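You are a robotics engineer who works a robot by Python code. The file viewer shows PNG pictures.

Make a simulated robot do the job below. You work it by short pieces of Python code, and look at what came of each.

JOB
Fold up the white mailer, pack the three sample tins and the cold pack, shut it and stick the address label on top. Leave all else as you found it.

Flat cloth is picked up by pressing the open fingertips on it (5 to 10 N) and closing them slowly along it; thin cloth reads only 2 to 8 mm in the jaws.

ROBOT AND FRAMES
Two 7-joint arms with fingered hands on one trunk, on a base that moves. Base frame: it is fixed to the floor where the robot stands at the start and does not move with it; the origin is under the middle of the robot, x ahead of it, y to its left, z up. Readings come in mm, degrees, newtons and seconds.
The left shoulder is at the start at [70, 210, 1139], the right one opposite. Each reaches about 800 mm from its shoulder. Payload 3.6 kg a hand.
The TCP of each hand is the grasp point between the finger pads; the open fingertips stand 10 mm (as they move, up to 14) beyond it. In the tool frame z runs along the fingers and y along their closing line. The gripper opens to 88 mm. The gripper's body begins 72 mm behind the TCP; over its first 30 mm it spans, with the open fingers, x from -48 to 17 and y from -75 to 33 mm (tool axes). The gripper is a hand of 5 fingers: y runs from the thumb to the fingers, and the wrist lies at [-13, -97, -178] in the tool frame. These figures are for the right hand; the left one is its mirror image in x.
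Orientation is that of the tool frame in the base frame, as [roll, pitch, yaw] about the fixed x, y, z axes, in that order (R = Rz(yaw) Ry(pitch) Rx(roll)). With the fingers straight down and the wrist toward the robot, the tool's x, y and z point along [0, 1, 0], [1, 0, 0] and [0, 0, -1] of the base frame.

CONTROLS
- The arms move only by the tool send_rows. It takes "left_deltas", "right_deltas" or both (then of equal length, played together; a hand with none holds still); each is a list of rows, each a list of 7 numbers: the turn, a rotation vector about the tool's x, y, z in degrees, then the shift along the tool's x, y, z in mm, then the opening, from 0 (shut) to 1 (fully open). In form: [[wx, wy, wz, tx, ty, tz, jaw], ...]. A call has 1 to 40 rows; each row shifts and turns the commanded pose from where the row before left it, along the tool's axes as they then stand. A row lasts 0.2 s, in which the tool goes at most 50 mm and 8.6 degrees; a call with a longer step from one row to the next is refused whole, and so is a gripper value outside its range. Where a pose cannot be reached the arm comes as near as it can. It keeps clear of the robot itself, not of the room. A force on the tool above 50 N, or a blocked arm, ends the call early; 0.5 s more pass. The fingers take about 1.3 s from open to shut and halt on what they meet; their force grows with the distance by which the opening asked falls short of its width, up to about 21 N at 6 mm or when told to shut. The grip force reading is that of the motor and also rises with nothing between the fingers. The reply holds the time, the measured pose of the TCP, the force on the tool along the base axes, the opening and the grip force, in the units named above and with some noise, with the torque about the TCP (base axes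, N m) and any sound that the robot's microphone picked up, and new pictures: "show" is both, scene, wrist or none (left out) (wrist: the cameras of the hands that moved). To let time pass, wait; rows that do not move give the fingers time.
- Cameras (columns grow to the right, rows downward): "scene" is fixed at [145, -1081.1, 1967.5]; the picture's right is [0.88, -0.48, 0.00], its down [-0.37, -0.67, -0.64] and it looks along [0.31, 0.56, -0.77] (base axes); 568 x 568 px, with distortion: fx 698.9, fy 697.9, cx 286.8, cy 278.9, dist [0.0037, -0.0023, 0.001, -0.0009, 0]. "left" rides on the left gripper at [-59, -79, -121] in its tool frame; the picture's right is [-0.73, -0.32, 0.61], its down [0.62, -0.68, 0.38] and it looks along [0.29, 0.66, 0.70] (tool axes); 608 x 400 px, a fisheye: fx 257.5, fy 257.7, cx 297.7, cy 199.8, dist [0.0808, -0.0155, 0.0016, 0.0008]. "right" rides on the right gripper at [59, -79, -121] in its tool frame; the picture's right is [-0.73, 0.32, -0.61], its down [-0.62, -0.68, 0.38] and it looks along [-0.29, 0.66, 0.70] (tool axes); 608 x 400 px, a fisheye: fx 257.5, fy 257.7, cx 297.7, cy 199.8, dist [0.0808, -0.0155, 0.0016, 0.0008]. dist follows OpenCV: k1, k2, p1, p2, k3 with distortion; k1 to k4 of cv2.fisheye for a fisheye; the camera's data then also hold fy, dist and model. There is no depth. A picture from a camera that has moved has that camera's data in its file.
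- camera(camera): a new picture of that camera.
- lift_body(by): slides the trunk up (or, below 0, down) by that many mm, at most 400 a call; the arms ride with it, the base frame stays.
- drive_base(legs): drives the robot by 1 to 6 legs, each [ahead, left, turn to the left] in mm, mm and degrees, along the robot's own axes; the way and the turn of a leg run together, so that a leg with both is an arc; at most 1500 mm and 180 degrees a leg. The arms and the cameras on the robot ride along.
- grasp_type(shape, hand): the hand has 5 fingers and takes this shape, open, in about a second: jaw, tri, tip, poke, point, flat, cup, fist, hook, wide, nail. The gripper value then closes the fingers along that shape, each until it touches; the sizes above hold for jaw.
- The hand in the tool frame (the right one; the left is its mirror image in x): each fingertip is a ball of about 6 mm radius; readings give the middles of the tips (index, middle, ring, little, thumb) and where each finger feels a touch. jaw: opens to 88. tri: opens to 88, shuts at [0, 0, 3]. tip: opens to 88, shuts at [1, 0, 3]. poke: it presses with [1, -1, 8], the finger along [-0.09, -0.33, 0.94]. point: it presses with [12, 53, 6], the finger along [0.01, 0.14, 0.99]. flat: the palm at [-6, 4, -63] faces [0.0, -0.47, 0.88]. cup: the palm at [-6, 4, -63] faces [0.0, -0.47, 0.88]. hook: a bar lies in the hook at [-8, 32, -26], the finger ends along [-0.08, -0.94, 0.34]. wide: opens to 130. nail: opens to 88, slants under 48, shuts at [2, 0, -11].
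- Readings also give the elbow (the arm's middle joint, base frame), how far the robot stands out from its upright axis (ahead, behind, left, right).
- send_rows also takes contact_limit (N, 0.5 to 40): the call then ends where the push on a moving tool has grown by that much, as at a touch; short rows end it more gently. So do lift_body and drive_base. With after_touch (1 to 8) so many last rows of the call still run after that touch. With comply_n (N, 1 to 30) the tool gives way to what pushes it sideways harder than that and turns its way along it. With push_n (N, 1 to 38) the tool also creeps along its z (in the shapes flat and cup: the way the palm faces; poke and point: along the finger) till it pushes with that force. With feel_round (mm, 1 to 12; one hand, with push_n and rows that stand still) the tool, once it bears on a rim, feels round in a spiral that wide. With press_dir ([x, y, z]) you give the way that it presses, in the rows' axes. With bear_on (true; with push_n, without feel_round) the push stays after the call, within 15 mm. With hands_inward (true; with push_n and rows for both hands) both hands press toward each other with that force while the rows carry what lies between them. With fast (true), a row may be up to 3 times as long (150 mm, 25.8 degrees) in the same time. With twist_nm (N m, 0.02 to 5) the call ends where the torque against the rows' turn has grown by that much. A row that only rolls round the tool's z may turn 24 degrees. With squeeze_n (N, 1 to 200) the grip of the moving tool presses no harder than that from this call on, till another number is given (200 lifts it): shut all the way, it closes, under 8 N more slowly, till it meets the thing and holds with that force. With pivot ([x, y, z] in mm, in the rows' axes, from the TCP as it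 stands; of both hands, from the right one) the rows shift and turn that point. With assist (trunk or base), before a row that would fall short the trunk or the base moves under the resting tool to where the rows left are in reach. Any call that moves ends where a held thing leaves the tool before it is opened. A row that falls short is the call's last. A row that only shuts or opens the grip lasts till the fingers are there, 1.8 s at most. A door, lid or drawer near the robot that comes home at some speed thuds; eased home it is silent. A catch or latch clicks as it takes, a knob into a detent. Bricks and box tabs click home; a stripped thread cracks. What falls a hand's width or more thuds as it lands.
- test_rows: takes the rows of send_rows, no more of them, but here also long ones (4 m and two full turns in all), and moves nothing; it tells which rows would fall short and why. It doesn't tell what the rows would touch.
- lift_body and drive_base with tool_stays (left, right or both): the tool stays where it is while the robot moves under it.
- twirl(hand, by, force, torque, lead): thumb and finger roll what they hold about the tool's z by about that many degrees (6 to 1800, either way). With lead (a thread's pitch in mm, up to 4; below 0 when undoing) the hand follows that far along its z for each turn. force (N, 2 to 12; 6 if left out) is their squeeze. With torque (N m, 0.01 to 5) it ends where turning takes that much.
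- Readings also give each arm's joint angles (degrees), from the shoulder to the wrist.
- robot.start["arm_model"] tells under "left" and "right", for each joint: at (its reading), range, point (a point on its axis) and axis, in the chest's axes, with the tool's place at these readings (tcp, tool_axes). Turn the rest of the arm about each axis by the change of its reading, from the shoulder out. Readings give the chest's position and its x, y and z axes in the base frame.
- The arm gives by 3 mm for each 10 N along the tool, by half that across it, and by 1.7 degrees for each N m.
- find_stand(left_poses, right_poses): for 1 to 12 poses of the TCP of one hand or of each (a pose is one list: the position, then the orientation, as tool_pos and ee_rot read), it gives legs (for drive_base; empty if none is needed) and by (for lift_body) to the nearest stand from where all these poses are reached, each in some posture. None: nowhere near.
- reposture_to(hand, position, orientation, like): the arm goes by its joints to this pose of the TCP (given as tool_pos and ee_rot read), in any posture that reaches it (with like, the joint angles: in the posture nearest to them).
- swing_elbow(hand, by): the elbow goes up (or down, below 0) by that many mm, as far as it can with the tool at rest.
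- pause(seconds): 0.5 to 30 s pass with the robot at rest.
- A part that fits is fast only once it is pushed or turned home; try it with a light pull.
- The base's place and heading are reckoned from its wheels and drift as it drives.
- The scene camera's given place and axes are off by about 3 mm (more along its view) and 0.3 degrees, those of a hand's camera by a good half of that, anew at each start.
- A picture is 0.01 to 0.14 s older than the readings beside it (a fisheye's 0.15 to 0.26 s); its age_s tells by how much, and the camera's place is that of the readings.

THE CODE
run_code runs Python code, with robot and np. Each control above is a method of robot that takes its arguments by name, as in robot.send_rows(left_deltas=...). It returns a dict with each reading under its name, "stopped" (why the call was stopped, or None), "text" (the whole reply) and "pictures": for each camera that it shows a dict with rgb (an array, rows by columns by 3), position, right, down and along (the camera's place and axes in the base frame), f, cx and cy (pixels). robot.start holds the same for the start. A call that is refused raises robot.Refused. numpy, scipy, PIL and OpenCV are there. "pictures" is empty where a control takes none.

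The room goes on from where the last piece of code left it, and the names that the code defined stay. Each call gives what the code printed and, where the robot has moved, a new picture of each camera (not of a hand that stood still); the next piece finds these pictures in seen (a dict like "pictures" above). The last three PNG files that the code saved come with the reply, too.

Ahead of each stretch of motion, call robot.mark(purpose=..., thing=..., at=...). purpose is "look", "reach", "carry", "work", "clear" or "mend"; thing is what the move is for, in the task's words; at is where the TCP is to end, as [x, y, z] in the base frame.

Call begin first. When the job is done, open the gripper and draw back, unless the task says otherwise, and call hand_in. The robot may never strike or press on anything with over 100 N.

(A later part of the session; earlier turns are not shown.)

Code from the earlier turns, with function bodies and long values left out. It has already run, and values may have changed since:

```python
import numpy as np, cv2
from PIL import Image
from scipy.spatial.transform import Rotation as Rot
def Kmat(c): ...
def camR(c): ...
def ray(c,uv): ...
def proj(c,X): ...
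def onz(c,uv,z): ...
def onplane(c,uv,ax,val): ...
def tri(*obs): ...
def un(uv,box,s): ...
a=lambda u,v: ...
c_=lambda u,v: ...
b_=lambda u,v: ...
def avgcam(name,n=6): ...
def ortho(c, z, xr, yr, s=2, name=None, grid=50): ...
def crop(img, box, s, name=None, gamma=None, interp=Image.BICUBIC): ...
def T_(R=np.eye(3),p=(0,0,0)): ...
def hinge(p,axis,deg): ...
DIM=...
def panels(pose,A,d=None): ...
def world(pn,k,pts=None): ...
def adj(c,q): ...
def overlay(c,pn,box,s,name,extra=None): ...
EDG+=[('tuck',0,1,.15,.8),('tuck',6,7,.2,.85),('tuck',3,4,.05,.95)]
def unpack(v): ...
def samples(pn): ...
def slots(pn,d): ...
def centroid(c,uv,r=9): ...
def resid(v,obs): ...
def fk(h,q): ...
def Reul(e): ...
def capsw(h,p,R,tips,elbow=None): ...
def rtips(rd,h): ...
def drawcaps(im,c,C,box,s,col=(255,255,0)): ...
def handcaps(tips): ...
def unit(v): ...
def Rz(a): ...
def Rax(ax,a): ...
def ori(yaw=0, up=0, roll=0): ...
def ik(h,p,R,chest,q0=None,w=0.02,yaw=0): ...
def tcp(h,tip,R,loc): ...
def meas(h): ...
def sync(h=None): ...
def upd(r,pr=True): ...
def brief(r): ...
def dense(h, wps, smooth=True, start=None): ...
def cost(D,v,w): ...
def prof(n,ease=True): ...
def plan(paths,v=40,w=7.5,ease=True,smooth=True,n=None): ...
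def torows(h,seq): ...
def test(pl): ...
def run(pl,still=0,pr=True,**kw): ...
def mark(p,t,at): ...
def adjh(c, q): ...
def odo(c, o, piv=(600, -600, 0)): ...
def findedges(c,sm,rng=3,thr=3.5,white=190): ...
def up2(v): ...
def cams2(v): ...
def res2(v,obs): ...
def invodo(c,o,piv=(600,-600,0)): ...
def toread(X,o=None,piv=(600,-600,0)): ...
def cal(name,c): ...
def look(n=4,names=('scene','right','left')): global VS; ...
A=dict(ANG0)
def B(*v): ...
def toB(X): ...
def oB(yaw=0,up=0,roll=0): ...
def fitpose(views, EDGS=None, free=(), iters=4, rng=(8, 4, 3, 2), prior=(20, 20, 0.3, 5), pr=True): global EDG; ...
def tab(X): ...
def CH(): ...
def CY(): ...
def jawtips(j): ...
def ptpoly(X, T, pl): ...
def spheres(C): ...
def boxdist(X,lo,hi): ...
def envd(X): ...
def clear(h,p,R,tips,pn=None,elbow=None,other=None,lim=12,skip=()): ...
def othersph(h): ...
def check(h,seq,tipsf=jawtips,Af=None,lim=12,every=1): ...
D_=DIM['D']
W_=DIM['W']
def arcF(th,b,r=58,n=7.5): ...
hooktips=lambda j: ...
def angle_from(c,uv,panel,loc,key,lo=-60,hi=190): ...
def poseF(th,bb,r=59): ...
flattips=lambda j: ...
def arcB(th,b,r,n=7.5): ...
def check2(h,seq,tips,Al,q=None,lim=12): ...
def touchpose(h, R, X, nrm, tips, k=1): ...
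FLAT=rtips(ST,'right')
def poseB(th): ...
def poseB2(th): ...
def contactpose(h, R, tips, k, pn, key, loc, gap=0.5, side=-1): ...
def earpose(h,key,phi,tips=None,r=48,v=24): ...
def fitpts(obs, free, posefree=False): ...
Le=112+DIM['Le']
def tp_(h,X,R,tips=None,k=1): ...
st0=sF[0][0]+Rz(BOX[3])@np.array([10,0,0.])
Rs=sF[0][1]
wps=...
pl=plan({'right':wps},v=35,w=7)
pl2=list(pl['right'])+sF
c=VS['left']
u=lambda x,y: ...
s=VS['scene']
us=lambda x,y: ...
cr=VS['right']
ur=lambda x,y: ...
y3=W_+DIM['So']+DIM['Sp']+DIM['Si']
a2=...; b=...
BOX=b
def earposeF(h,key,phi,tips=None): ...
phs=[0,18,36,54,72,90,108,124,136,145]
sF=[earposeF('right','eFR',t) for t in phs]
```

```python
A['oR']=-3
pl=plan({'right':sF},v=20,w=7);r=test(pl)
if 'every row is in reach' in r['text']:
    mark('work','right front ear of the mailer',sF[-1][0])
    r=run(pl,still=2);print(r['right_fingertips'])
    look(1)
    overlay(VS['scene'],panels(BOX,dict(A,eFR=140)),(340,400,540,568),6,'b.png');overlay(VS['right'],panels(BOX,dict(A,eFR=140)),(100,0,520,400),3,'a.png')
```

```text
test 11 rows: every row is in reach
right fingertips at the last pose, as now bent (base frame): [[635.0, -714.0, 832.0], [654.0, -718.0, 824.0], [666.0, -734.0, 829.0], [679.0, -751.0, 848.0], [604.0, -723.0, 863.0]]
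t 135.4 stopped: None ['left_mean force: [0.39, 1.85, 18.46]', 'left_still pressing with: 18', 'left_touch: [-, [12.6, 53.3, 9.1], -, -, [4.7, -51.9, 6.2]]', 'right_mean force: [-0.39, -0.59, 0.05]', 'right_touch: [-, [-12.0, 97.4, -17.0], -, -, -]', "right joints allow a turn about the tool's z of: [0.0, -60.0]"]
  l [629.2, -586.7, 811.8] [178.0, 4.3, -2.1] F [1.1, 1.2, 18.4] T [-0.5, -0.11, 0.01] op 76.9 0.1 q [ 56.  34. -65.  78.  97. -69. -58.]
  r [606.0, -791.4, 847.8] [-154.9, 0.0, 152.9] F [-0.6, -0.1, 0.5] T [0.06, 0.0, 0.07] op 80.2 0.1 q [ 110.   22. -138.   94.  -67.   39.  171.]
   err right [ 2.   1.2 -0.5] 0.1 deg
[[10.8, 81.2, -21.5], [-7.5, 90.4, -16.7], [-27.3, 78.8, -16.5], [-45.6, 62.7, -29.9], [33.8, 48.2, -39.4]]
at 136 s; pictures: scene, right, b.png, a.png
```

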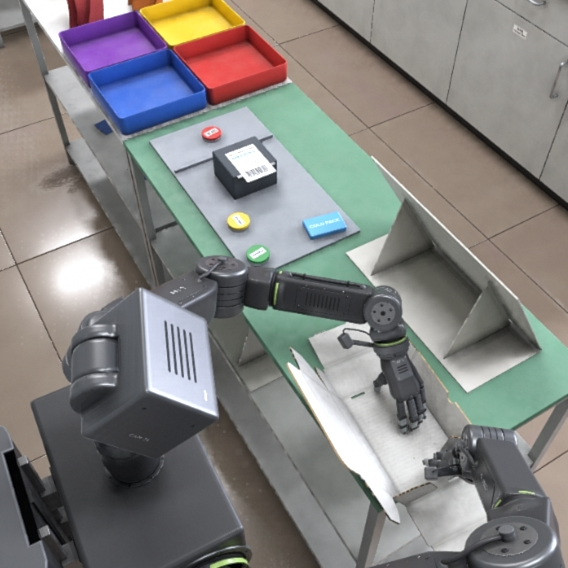

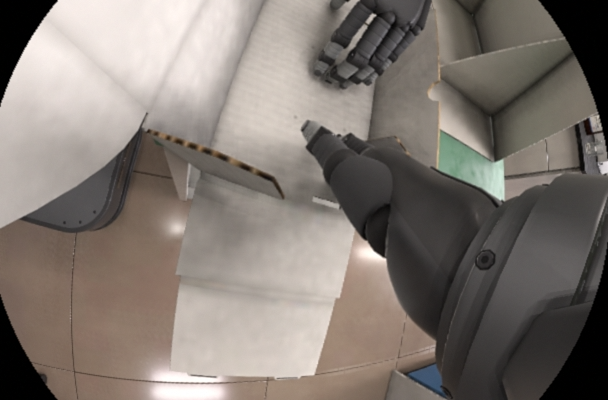

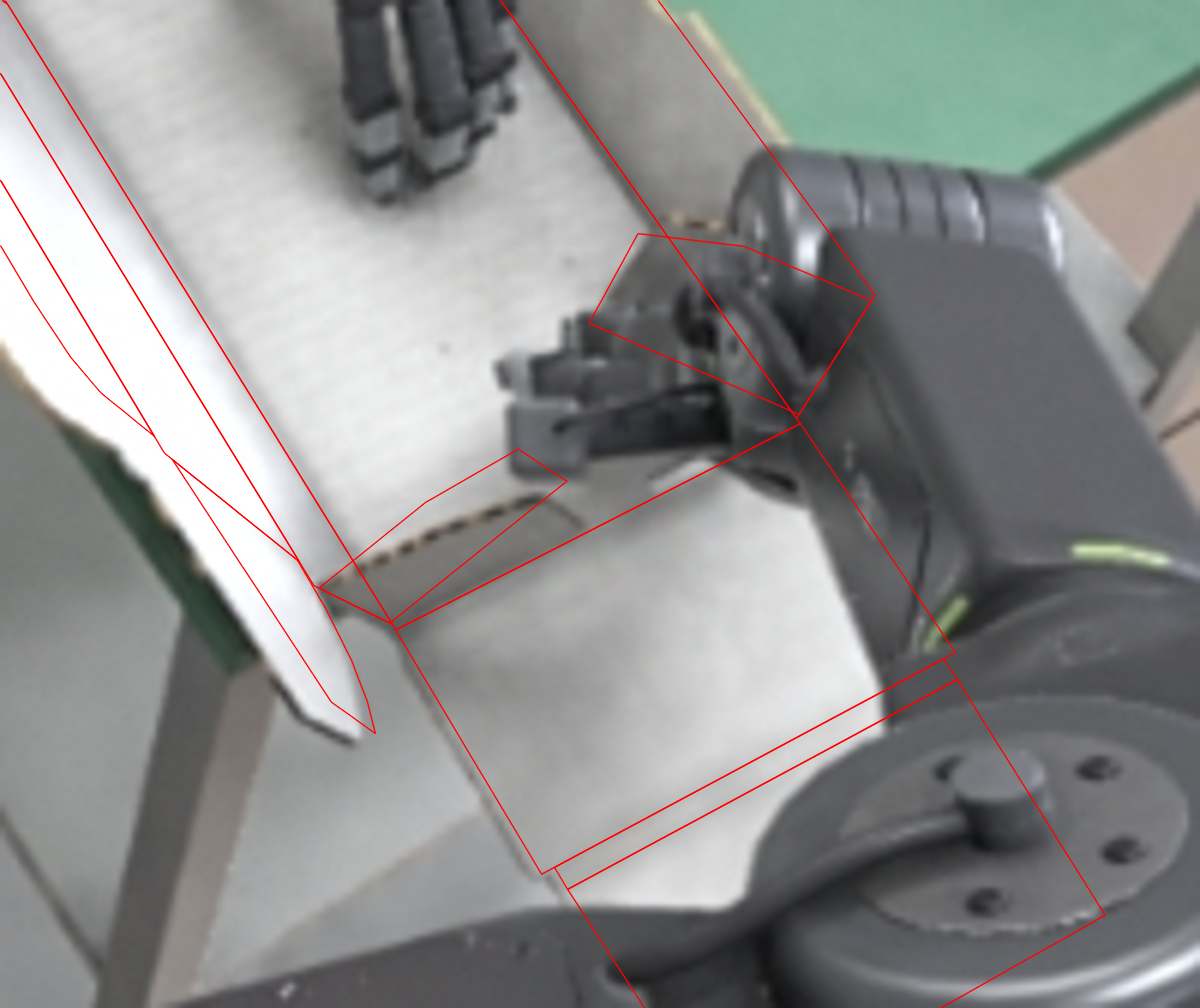

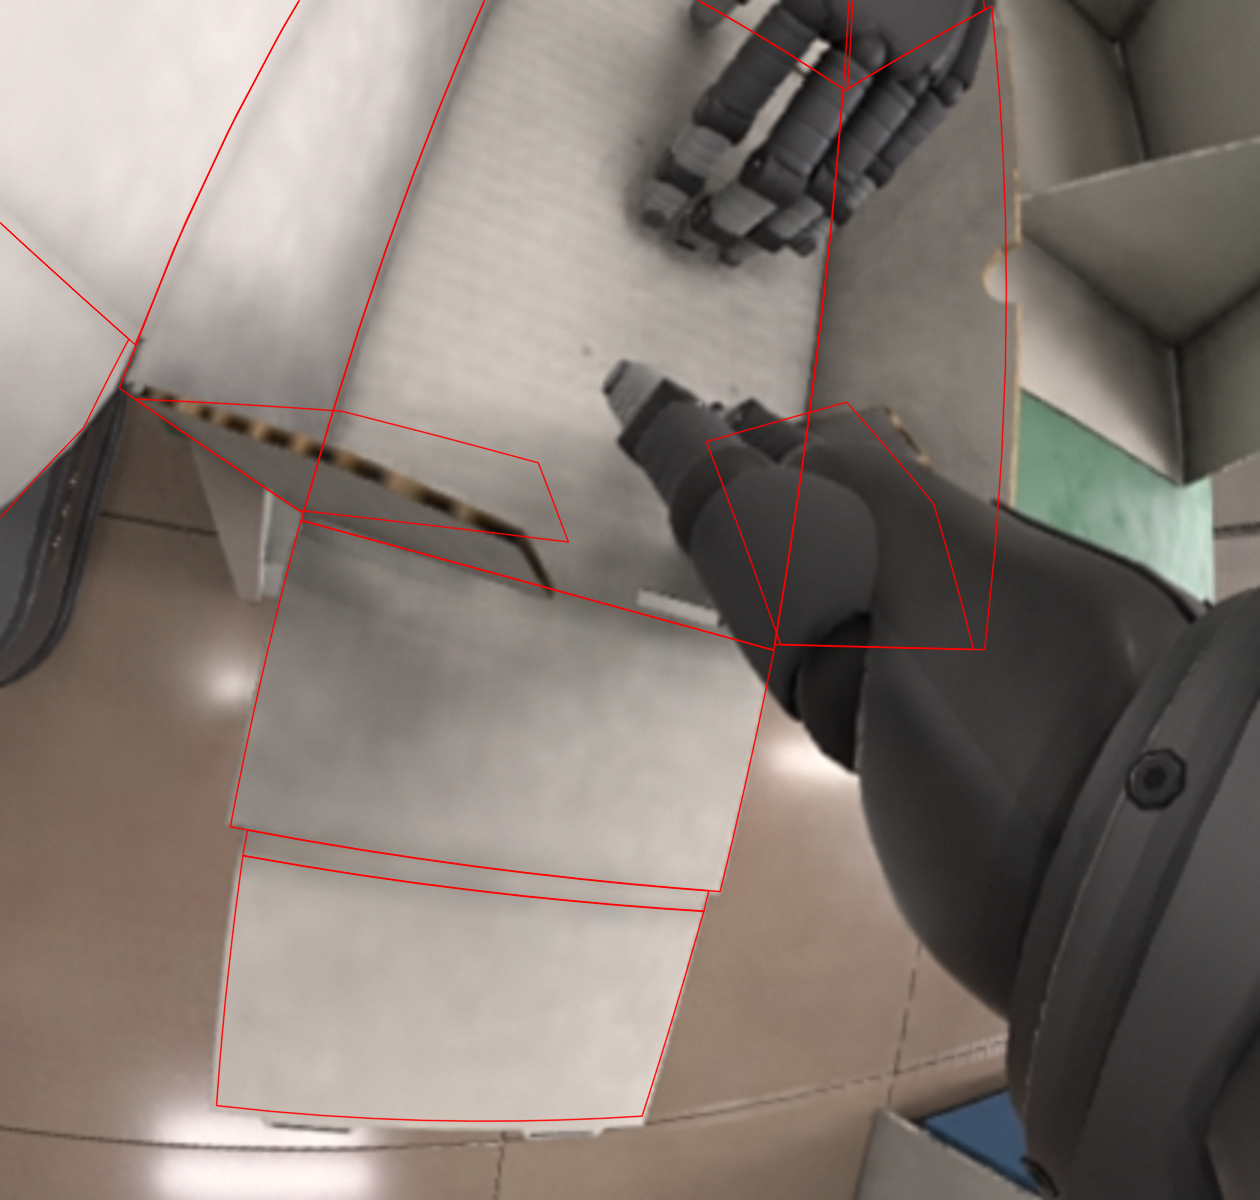

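```python
A.update(eBR=82,eFR=82,F=77,lid=2,B=62)
def sidepose(h,th,L=136,a0=5,tips=None):
    tips=FLAT if tips is None else tips;g=1 if h=='left' else -1;s='L' if g>0 else 'R'
    R=oB(-g*np.interp(th,[0,45,85],[52,68,86]),np.interp(th,[0,45,85],[60,50,42]))
    pn=panels(BOX,dict(A,**{'o'+s:th}));return (contactpose(h,R,tips,1,pn,'i'+s,(a0,g*(W_+L))),R,1.0)
ths=[0,10,20,31,42,53,64,75,85]
sS=[sidepose('right',t) for t in ths];Rs=sS[0][1];un0=sS[0][0]+[0,0,-20]
wps=[(tp_('right',B(26,-110,28),oB(70,-18)),oB(70,-18)),(tp_('right',B(22,-200,45),oB(66,10)),oB(66,10)),(tp_('right',B(5,-292,15),oB(56,45)),oB(56,45)),(tp_('right',B(0,-288,-24),Rs),Rs),(un0,Rs)]
pl=plan({'right':wps},v=38,w=8)
q=check2('right',pl['right'],flattips,None,lim=12)
q=check2('right',sS,flattips,[{'oR':t} for t in ths],q,lim=15)
r=test({'right':list(pl['right'])+sS})
```

```text
0  [ -12. -164.   44.] q [ 107.   28. -134.   96.  -72.   40.  169.] e0 m3 ['eFR-f3 -8']
1  [ -13. -192.   39.] q [ 102.   39. -127.   98.  -77.   41.  162.] e0 m10 ['eFR-f1 -8', 'eBR-t4 -1']
2  [ -14. -216.   34.] q [  96.   49. -121.  101.  -78.   38.  155.] e0 m17 ['eFR-t0 8']
3  [ -16. -241.   27.] q [  89.   58. -114.  101.  -74.   35.  144.] e0 m28 []
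4  [ -19. -263.   18.] q [  79.   64. -106.  100.  -64.   32.  128.] e0 m41 []
5  [ -21. -281.    8.] q [ 67.  68. -96.  97. -49.  30. 109.] e0 m47 []
6  [ -24. -297.   -5.] q [ 53.  70. -84.  94. -31.  30.  88.] e0 m50 []
7  [ -27. -312.  -22.] q [ 39.  69. -73.  88. -15.  34.  68.] e0 m47 []
8  [ -30. -324.  -40.] q [ 29.  66. -65.  80.  -3.  42.  54.] e0 m39 []
9  [ -31. -329.  -58.] q [ 23.  61. -60.  72.   4.  50.  46.] e0 m31 []
10  [ -29. -323.  -86.] q [ 20.  51. -57.  58.   7.  61.  40.] e0 m20 []
11  [ -25. -307. -109.] q [ 20.  40. -54.  42.   8.  72.  36.] e0 m9 []
12  [ -22. -281. -113.] q [ 19.  38. -53.  44.   7.  69.  35.] e0 m12 []
13  [ -20. -268. -113.] q [ 19.  38. -53.  46.   7.  67.  34.] e0 m14 []
0 {'oR': 0} [ -20. -268.  -93.] q [ 17.  42. -51.  55.   7.  63.  35.] e0 m18 ['iR-t1 0']
1 {'oR': 10} [ -21. -272.  -68.] q [ 18.  47. -52.  63.   6.  59.  39.] e0 m22 ['iR-t1 0']
2 {'oR': 20} [ -21. -271.  -44.] q [ 20.  52. -54.  69.   3.  56.  43.] e0 m25 ['iR-t1 0']
3 {'oR': 31} [ -21. -266.  -18.] q [ 24.  56. -56.  75.   0.  54.  49.] e0 m27 ['iR-t1 1']
4 {'oR': 42} [ -20. -257.    6.] q [ 28.  59. -59.  79.  -4.  52.  55.] e0 m29 ['iR-t1 0']
5 {'oR': 53} [ -18. -243.   26.] q [ 34.  60. -62.  82.  -9.  52.  61.] e0 m29 ['iR-t1 0']
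6 {'oR': 64} [ -15. -227.   43.] q [ 40.  59. -65.  82. -14.  53.  68.] e0 m28 ['iR-t1 0']
7 {'oR': 75} [ -11. -207.   56.] q [ 46.  57. -69.  82. -19.  54.  73.] e0 m27 ['iR-t1 1']
8 {'oR': 85} [  -7. -188.   63.] q [ 51.  54. -72.  81. -22.  56.  77.] e0 m25 ['iR-t1 0']
test 23 rows: every row is in reach
right fingertips at the last pose, as now bent (base frame): [[605.0, -782.0, 935.0], [625.0, -775.0, 936.0], [642.0, -784.0, 931.0], [659.0, -807.0, 929.0], [577.0, -816.0, 927.0]]
at 138 s; pictures: scene
```

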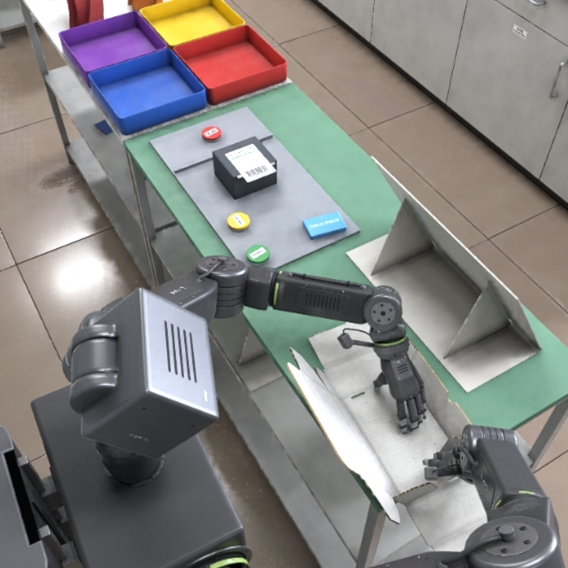

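```python
wps[0]=(tp_('right',B(30,-106,40),oB(70,-24)),oB(70,-24));wps[1]=(tp_('right',B(24,-195,52),oB(66,4)),oB(66,4))
pl=plan({'right':wps},v=38,w=8)
check2('right',pl['right'][:5],flattips,None,lim=12)
mark('reach','right side wall of the mailer',un0)
r=run(pl);look(2)
overlay(VS['scene'],panels(BOX,A),(340,400,540,568),6,'b.png');overlay(VS['left'],panels(BOX,A),(170,0,400,230),5,'c.png')
```

```text
0  [ -11. -162.   52.] q [ 108.   27. -134.   95.  -71.   43.  169.] e0 m3 ['eFR-t3 -7']
1  [  -8. -187.   61.] q [ 106.   34. -128.   96.  -74.   47.  163.] e0 m9 ['eFR-f2 -8', 'eBR-t4 10']
2  [  -9. -212.   57.] q [ 102.   45. -123.  100.  -78.   44.  159.] e0 m13 ['eFR-t0 2']
3  [ -13. -237.   48.] q [  95.   54. -117.  102.  -77.   41.  152.] e0 m20 []
4  [ -17. -260.   36.] q [  88.   62. -111.  102.  -72.   36.  140.] e0 m32 []
t 142.1 stopped: None ['left_still pressing with: 18', 'left_touch: [-, [13.0, 50.7, 9.6], -, -, [4.2, -51.3, 6.8]]', "right joints allow a turn about the tool's z of: [80.0, -30.0]"]
  l [629.4, -587.2, 812.2] [177.9, 4.3, -2.0] F [-0.1, 3.1, 18.6] T [-0.71, -0.21, 0.03] op 76.7 0.1 q [ 56.  34. -65.  78.  97. -69. -58.]
  r [595.1, -906.5, 687.9] [119.9, -0.1, 139.6] F [-0.3, 0.9, 0.6] T [-0.02, -0.01, -0.04] op 80.2 0.0 q [ 24.  40. -67.  46.  20.  68.  30.]
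   err right [ 3.7  2.3 -1.8] 0.1 deg
at 143 s; pictures: scene, right, b.png, c.png
```

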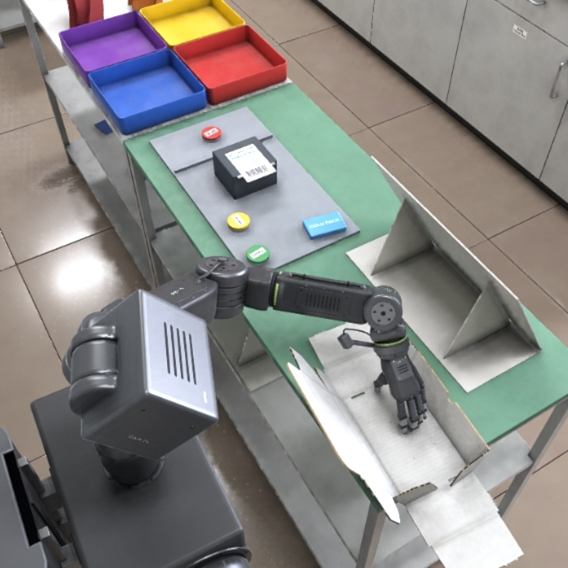

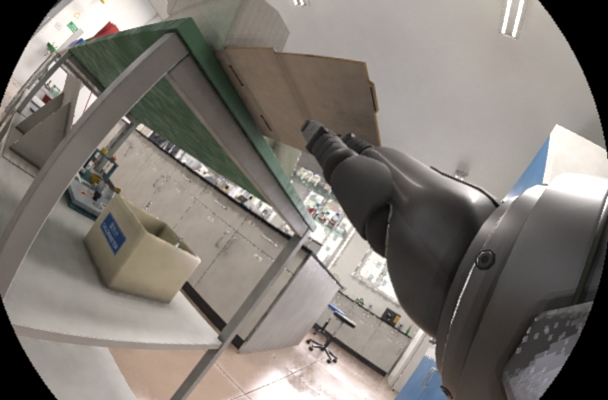

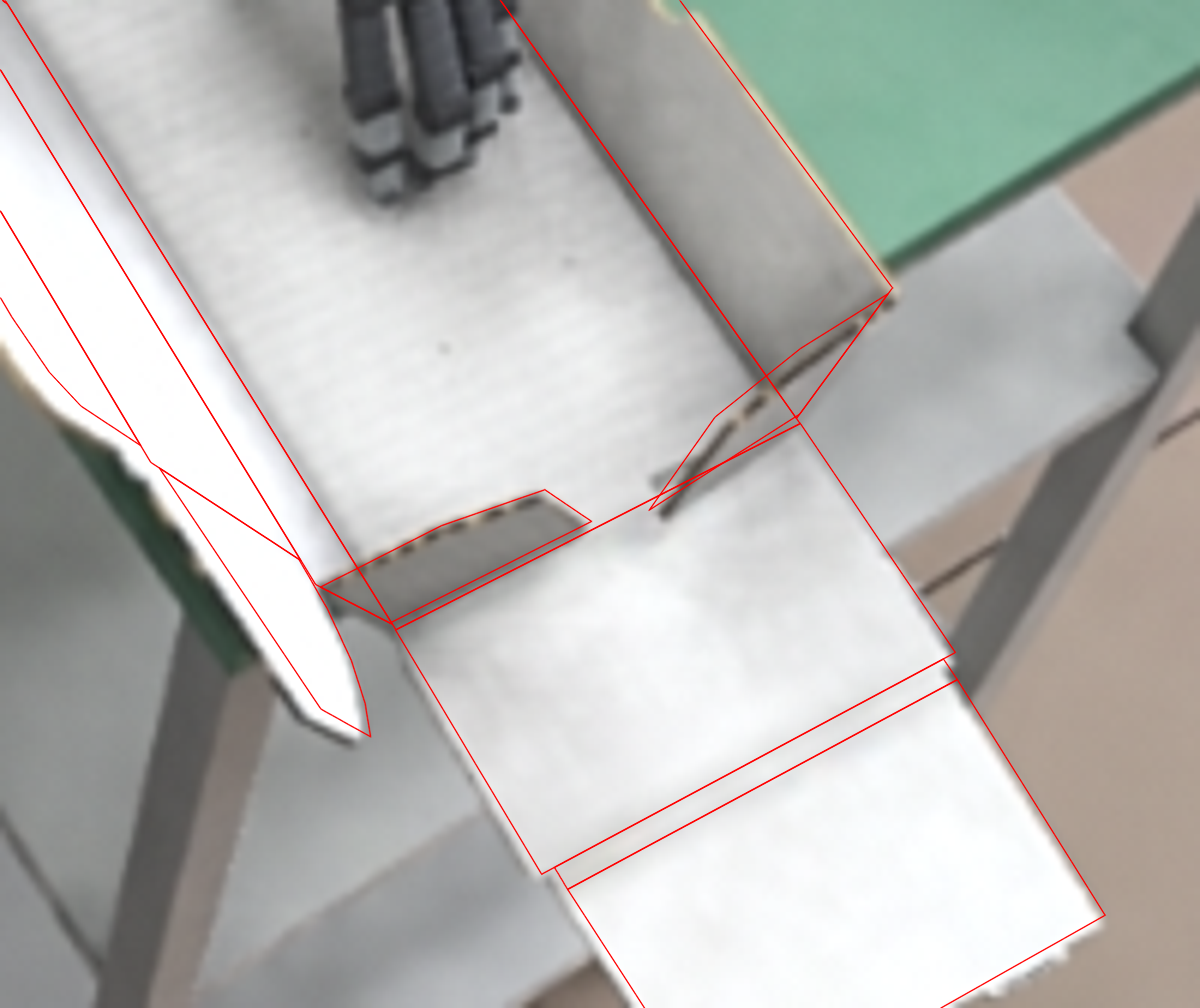

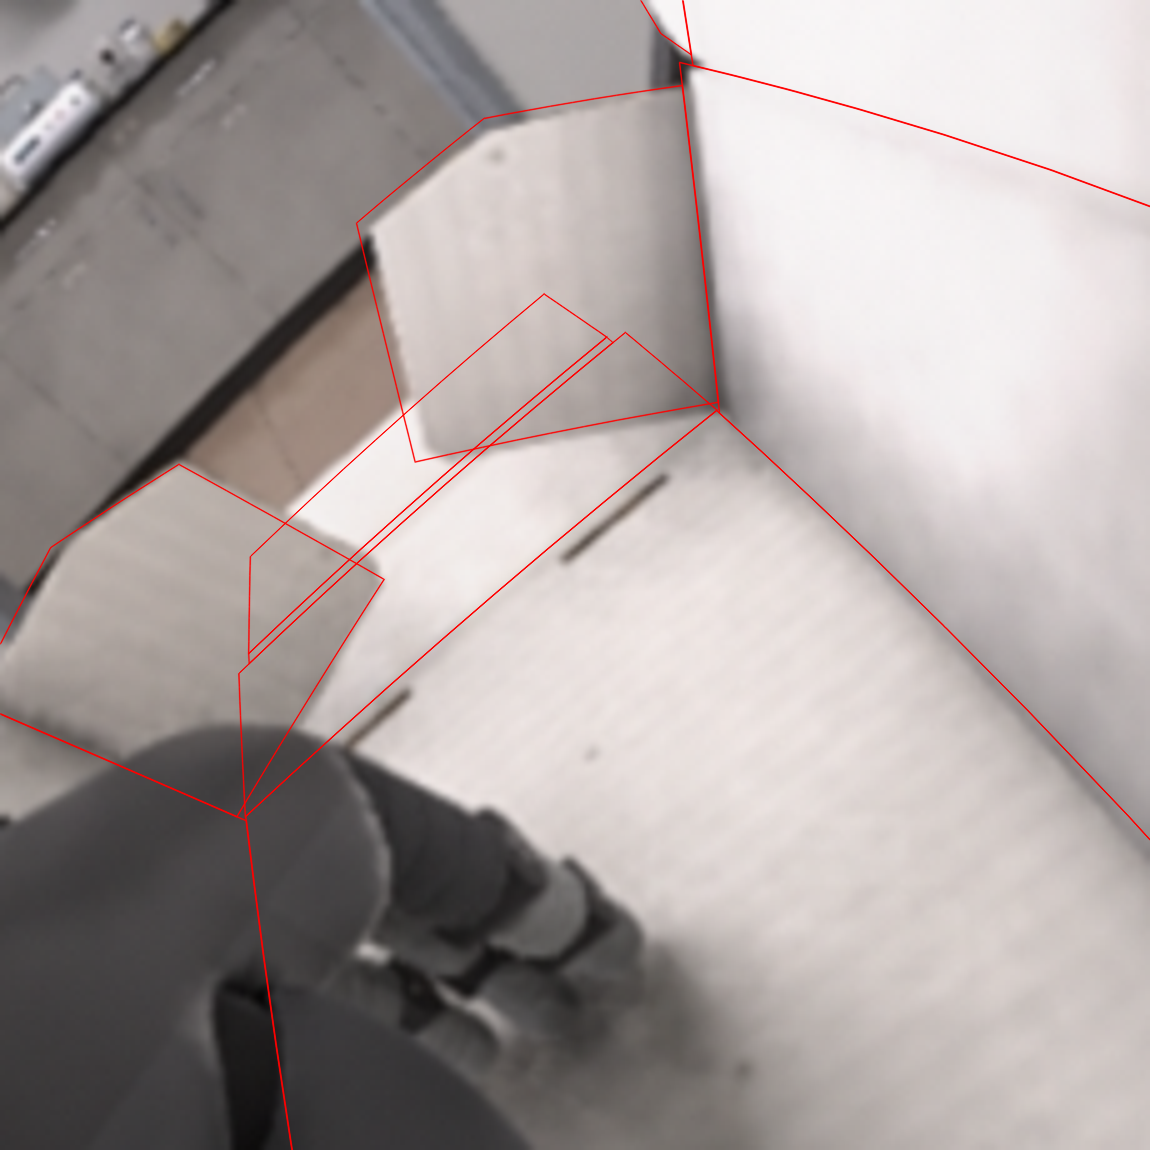

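```python
import inspect
for s in sS: print(np.round(toB(s[0]),1), np.round(Rot.from_matrix(s[1]).as_euler('xyz',degrees=True)))
look(3)
Image.fromarray(VS['scene']['rgb']).resize((1136,1136),Image.LANCZOS).save('a.png')
overlay(VS['right'],panels(BOX,A),(0,0,608,400),2,'b.png')
overlay(VS['left'],panels(BOX,A),(0,0,608,400),2,'c.png')
```

```text
[ -20.2 -267.9  -93.3] [120.   0. 140.]
[ -20.9 -271.5  -68.3] [122.   0. 143.]
[ -21.1 -271.1  -43.7] [124.   0. 147.]
[ -20.8 -266.1  -17.9] [127.   0. 151.]
[ -20.  -256.6    5.7] [129.   0. 154.]
[ -17.9 -243.3   26.2] [132.   0. 159.]
[ -14.9 -226.5   43. ] [134.   0. 164.]
[ -11.3 -207.    55.5] [136.   0. 169.]
[  -7.5 -187.6   62.9] [138.   0. 174.]
at 145 s; pictures: a.png, b.png, c.png
```

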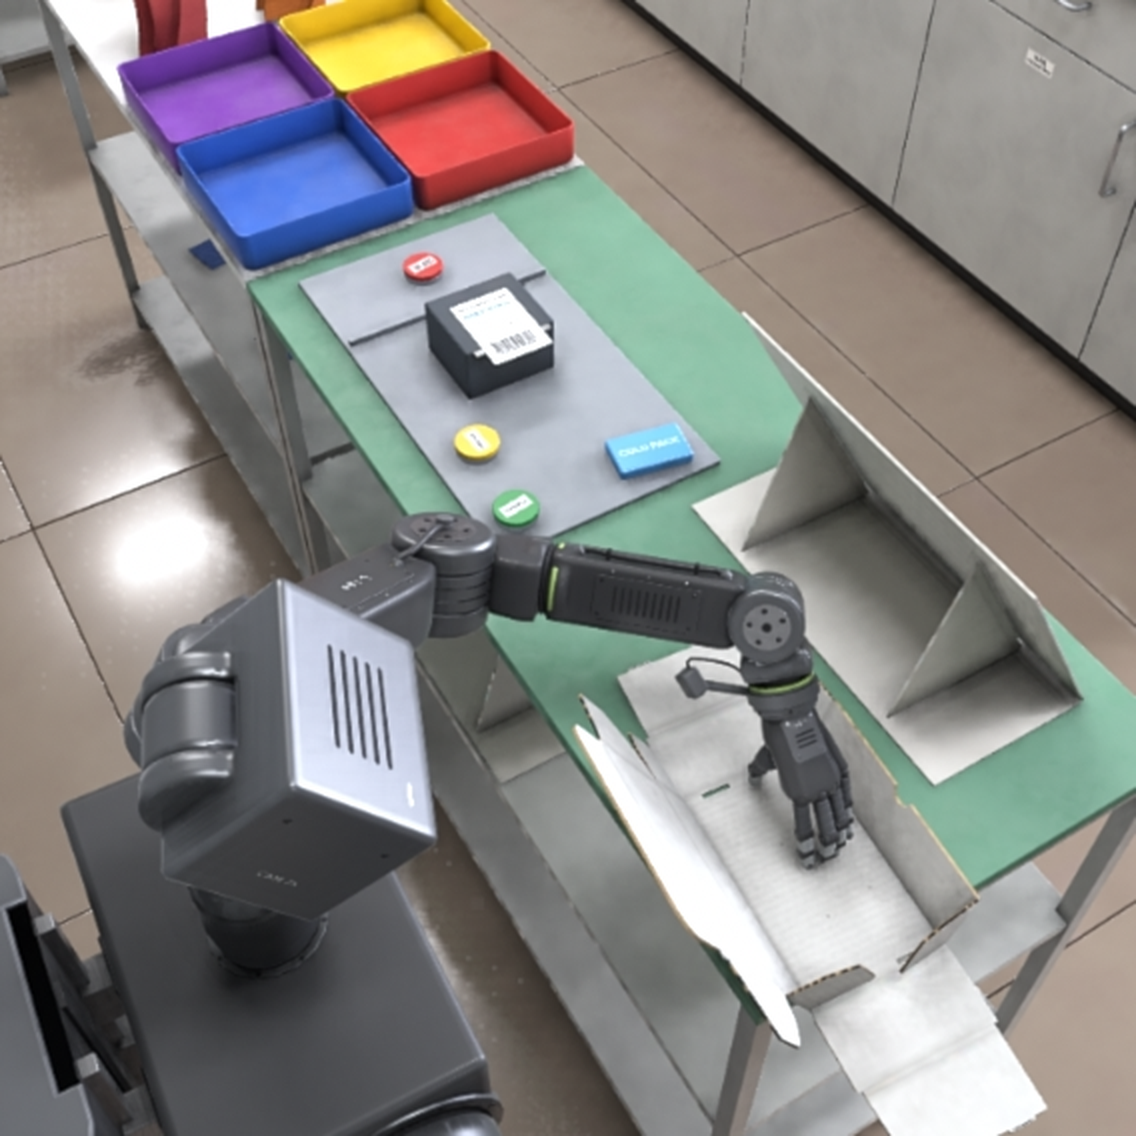

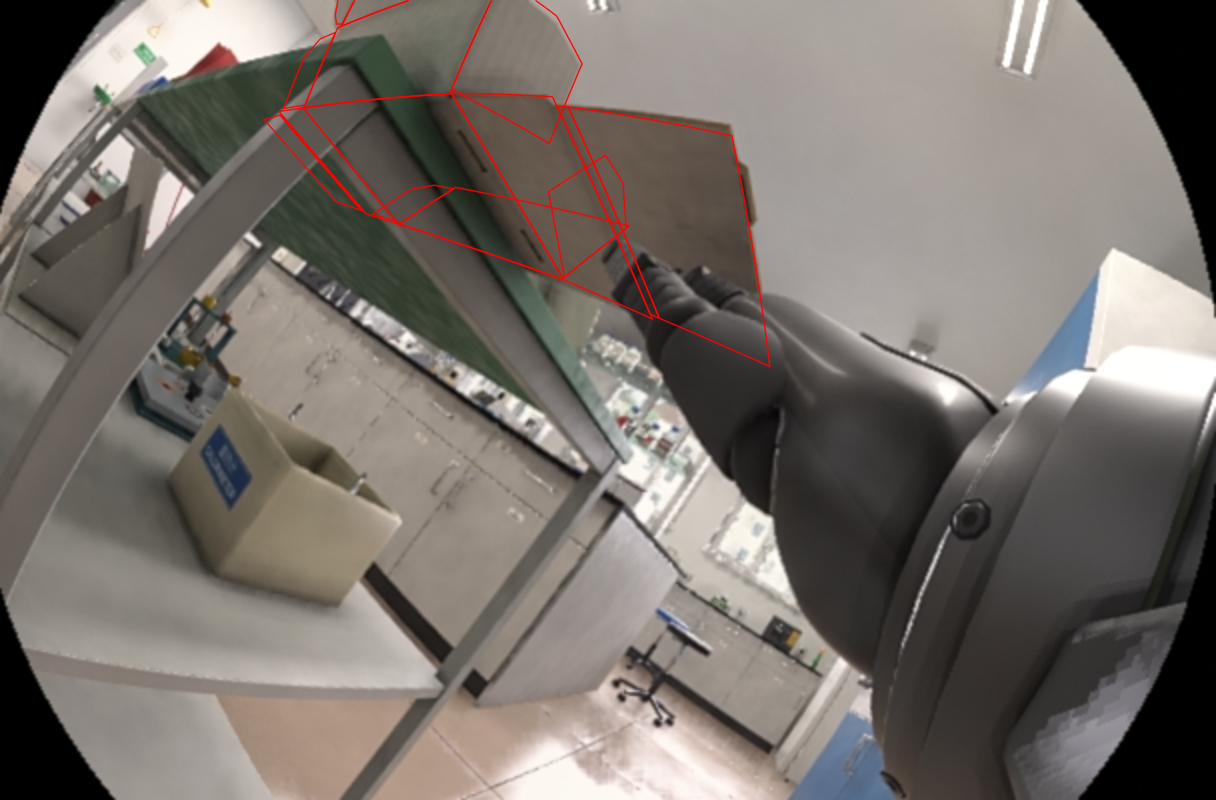

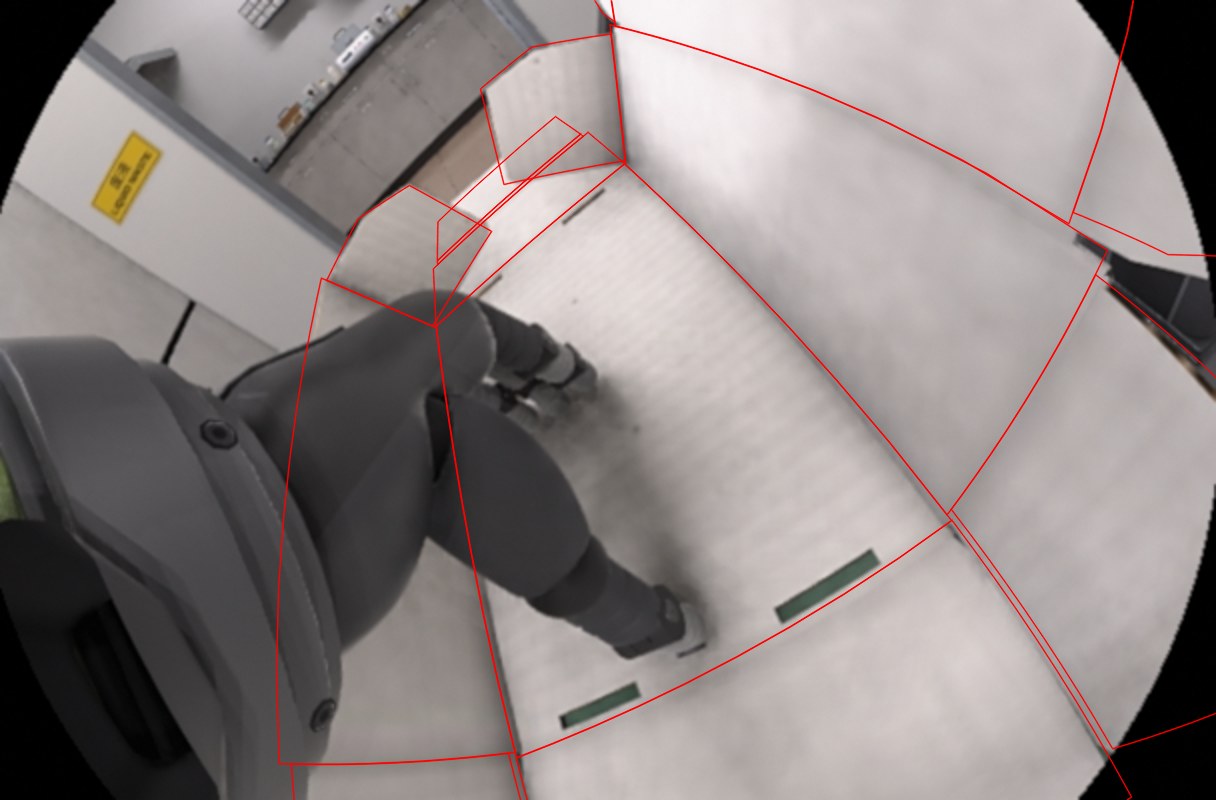

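```python
sync('right')
pl=plan({'right':sS},v=22,w=6)
t=test(pl)
if 'short' not in t['text'] or 'none' in t['text'].lower() or True:
    pass
print(t['text'])
```

```text
test 12 rows: every row is in reach
right fingertips at the last pose, as now bent (base frame): [[602.0, -783.0, 936.0], [622.0, -776.0, 938.0], [639.0, -786.0, 932.0], [655.0, -809.0, 931.0], [574.0, -817.0, 928.0]]
every row is in reach
right fingertips at the last pose, as now bent (base frame): [[602.0, -783.0, 936.0], [622.0, -776.0, 938.0], [639.0, -786.0, 932.0], [655.0, -809.0, 931.0], [574.0, -817.0, 928.0]]
at 147 s; pictures: scene
```

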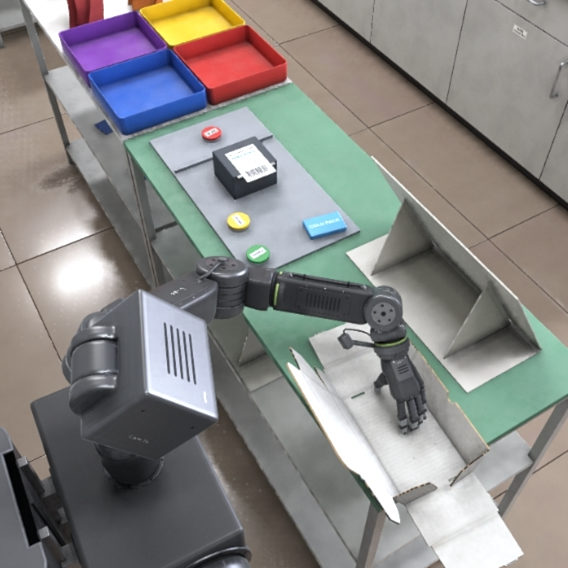

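```python
mark('work','right side wall of the mailer',sS[-1][0])
r=run(pl,still=1)
look(3)
A2=dict(A,oR=85)
overlay(VS['scene'],panels(BOX,A2),(300,300,568,568),4,'a.png')
overlay(VS['right'],panels(BOX,A2),(0,0,608,400),2,'b.png')
overlay(VS['left'],panels(BOX,A2),(0,0,608,400),2,'c.png')
```

```text
t 150.0 stopped: None ['left_still pressing with: 18', 'left_touch: [-, [13.0, 52.5, 9.3], -, -, [4.0, -50.7, 7.3]]', 'right_touch: [-, [-7.0, 93.8, -13.9], -, -, -]', "right joints allow a turn about the tool's z of: [260.0, -40.0]"]
  l [628.3, -587.8, 811.3] [178.2, 4.3, -2.0] F [-0.9, 2.1, 18.8] T [-0.51, -0.19, -0.02] op 77.3 0.0 q [ 56.  34. -65.  78.  97. -69. -58.]
  r [606.2, -830.2, 868.6] [138.1, 0.1, 173.3] F [0.1, -1.0, 1.5] T [0.11, 0.0, -0.01] op 80.2 0.0 q [ 60.  56. -85.  82. -12.  54.  71.]
   err right [-1.3 -1.1  2.7] 0.3 deg
at 151 s; pictures: scene, right, a.png, b.png, c.png
```

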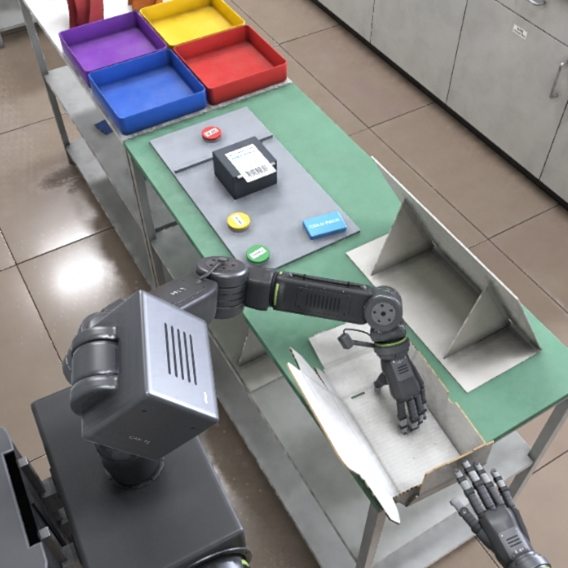

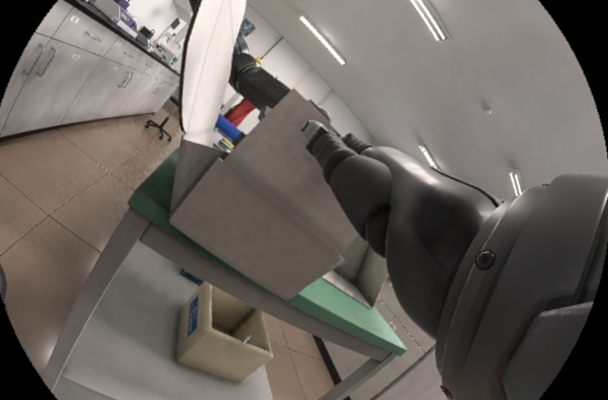

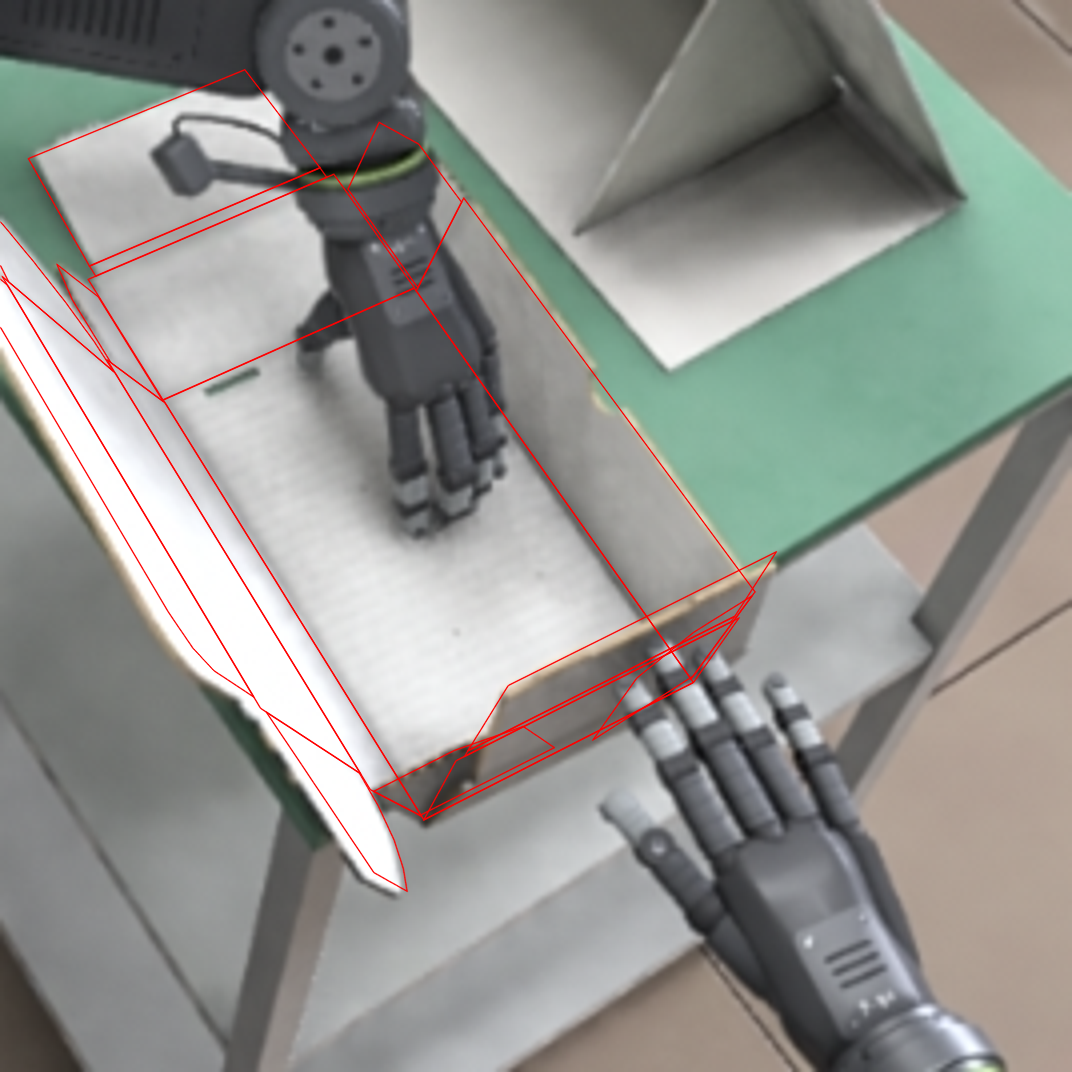

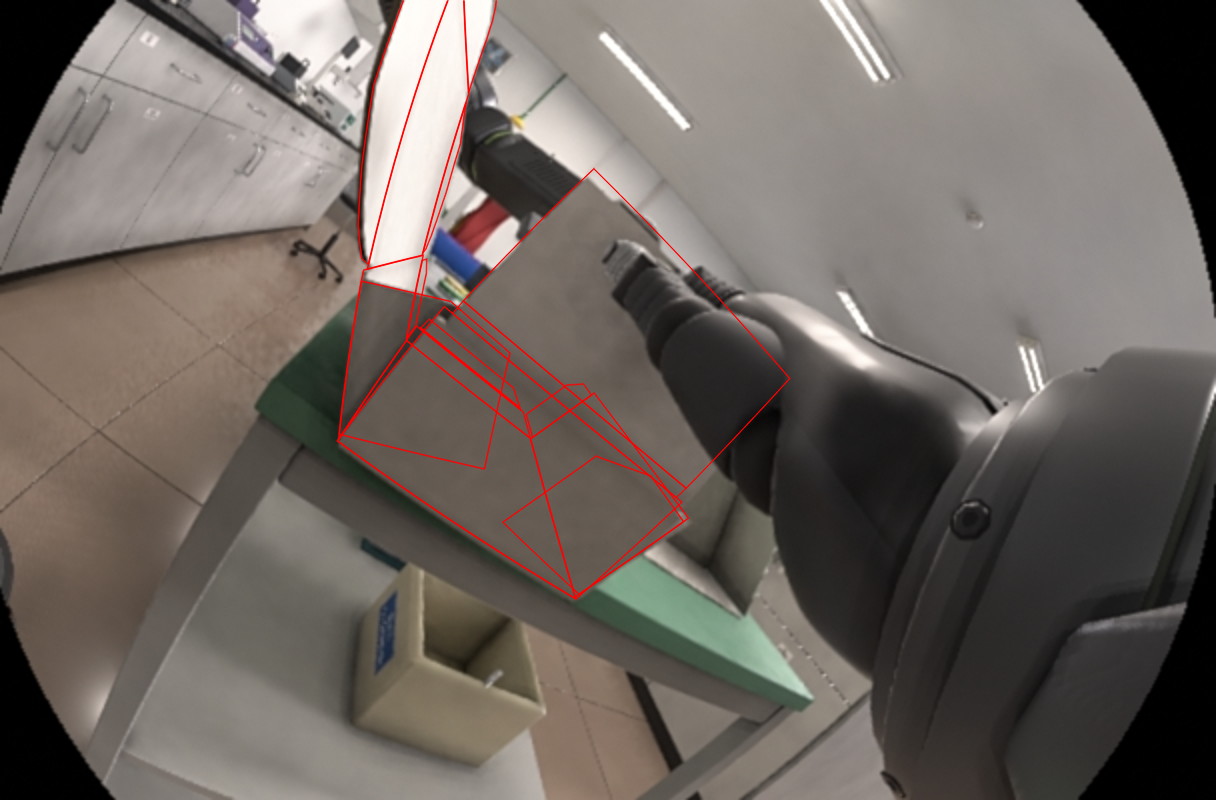

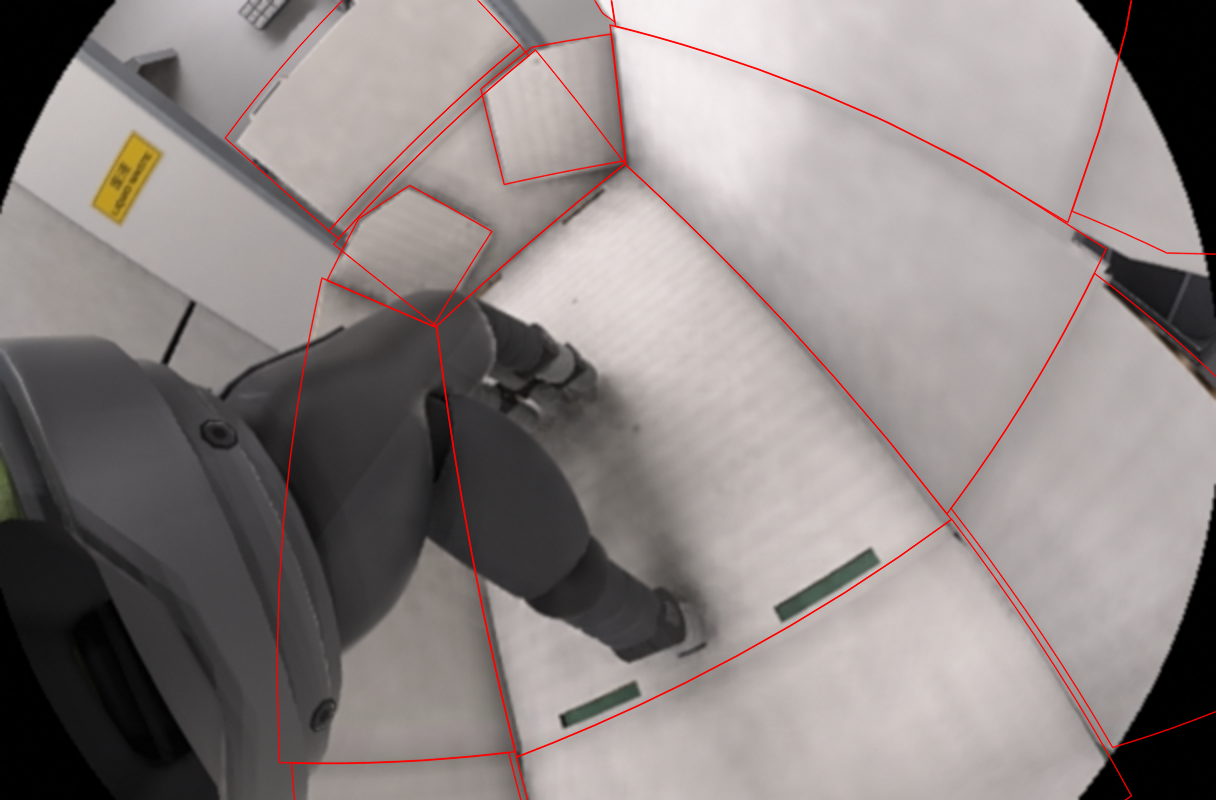

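```python
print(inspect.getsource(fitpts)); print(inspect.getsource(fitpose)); print(EDGS)
crop(VS['right']['rgb'],(160,70,400,310),5,'a.png')
crop(VS['left']['rgb'],(100,0,340,200),5,'b.png')
crop(VS['scene']['rgb'],(380,410,530,540),8,'c.png')
```

```text
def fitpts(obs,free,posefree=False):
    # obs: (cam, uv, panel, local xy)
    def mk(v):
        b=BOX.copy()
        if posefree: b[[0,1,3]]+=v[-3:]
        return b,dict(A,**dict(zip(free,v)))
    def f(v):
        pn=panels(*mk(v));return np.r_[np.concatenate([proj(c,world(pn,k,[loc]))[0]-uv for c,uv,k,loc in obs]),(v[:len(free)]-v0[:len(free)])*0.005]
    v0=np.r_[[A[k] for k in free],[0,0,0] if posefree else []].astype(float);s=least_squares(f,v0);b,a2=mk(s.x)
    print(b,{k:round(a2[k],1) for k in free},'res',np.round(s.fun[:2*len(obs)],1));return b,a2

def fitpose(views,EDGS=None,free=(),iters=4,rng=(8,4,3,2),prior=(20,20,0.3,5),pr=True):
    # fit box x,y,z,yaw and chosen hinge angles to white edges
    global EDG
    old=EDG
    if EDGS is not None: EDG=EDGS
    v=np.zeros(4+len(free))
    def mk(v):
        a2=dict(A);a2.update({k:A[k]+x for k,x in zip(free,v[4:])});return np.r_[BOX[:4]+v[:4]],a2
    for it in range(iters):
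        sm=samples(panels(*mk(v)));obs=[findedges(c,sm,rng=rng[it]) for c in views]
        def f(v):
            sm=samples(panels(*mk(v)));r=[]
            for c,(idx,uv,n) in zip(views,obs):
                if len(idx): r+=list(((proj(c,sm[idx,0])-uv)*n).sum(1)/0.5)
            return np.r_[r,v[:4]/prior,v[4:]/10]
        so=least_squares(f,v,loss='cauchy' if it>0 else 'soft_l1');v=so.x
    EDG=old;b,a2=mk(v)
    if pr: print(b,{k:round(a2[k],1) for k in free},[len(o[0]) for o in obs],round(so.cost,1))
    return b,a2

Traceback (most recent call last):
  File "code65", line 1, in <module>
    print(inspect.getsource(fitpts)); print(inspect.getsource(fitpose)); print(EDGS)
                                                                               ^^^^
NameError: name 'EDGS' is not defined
at 151 s; pictures: none, as the robot has not moved
```

```python
print(EDG)
crop(VS['right']['rgb'],(160,70,400,310),5,'a.png')
crop(VS['left']['rgb'],(100,0,340,200),5,'b.png')
crop(VS['scene']['rgb'],(380,410,530,540),8,'c.png')
```

```text
[('iL', 0, 1, 0.1, 0.9), ('iL', 1, 2, 0.44, 0.56), ('iL', 2, 3, 0.1, 0.9), ('iR', 0, 1, 0.1, 0.8), ('iR', 2, 3, 0.1, 0.8), ('iR', 1, 2, 0.44, 0.56), ('F', 1, 2, 0.05, 0.4), ('F', 1, 2, 0.6, 0.95), ('eFL', 1, 2, 0.15, 0.85), ('eFL', 2, 3, 0.25, 0.75), ('eFL', 3, 4, 0.15, 0.8), ('eFR', 1, 2, 0.15, 0.85), ('eFR', 2, 3, 0.25, 0.75), ('eFR', 3, 4, 0.15, 0.8), ('eBL', 1, 2, 0.15, 0.85), ('eBL', 2, 3, 0.25, 0.75), ('eBL', 3, 4, 0.15, 0.8), ('eBR', 1, 2, 0.15, 0.85), ('eBR', 2, 3, 0.25, 0.75), ('eBR', 3, 4, 0.15, 0.8), ('dL', 4, 5, 0.15, 0.85), ('dL', 5, 6, 0.1, 0.9), ('dR', 4, 5, 0.15, 0.85), ('dR', 5, 6, 0.1, 0.9), ('tuck', 0, 1, 0.15, 0.8), ('tuck', 6, 7, 0.2, 0.85), ('tuck', 3, 4, 0.05, 0.95)]
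at 151 s; pictures: a.png, b.png, c.png
```

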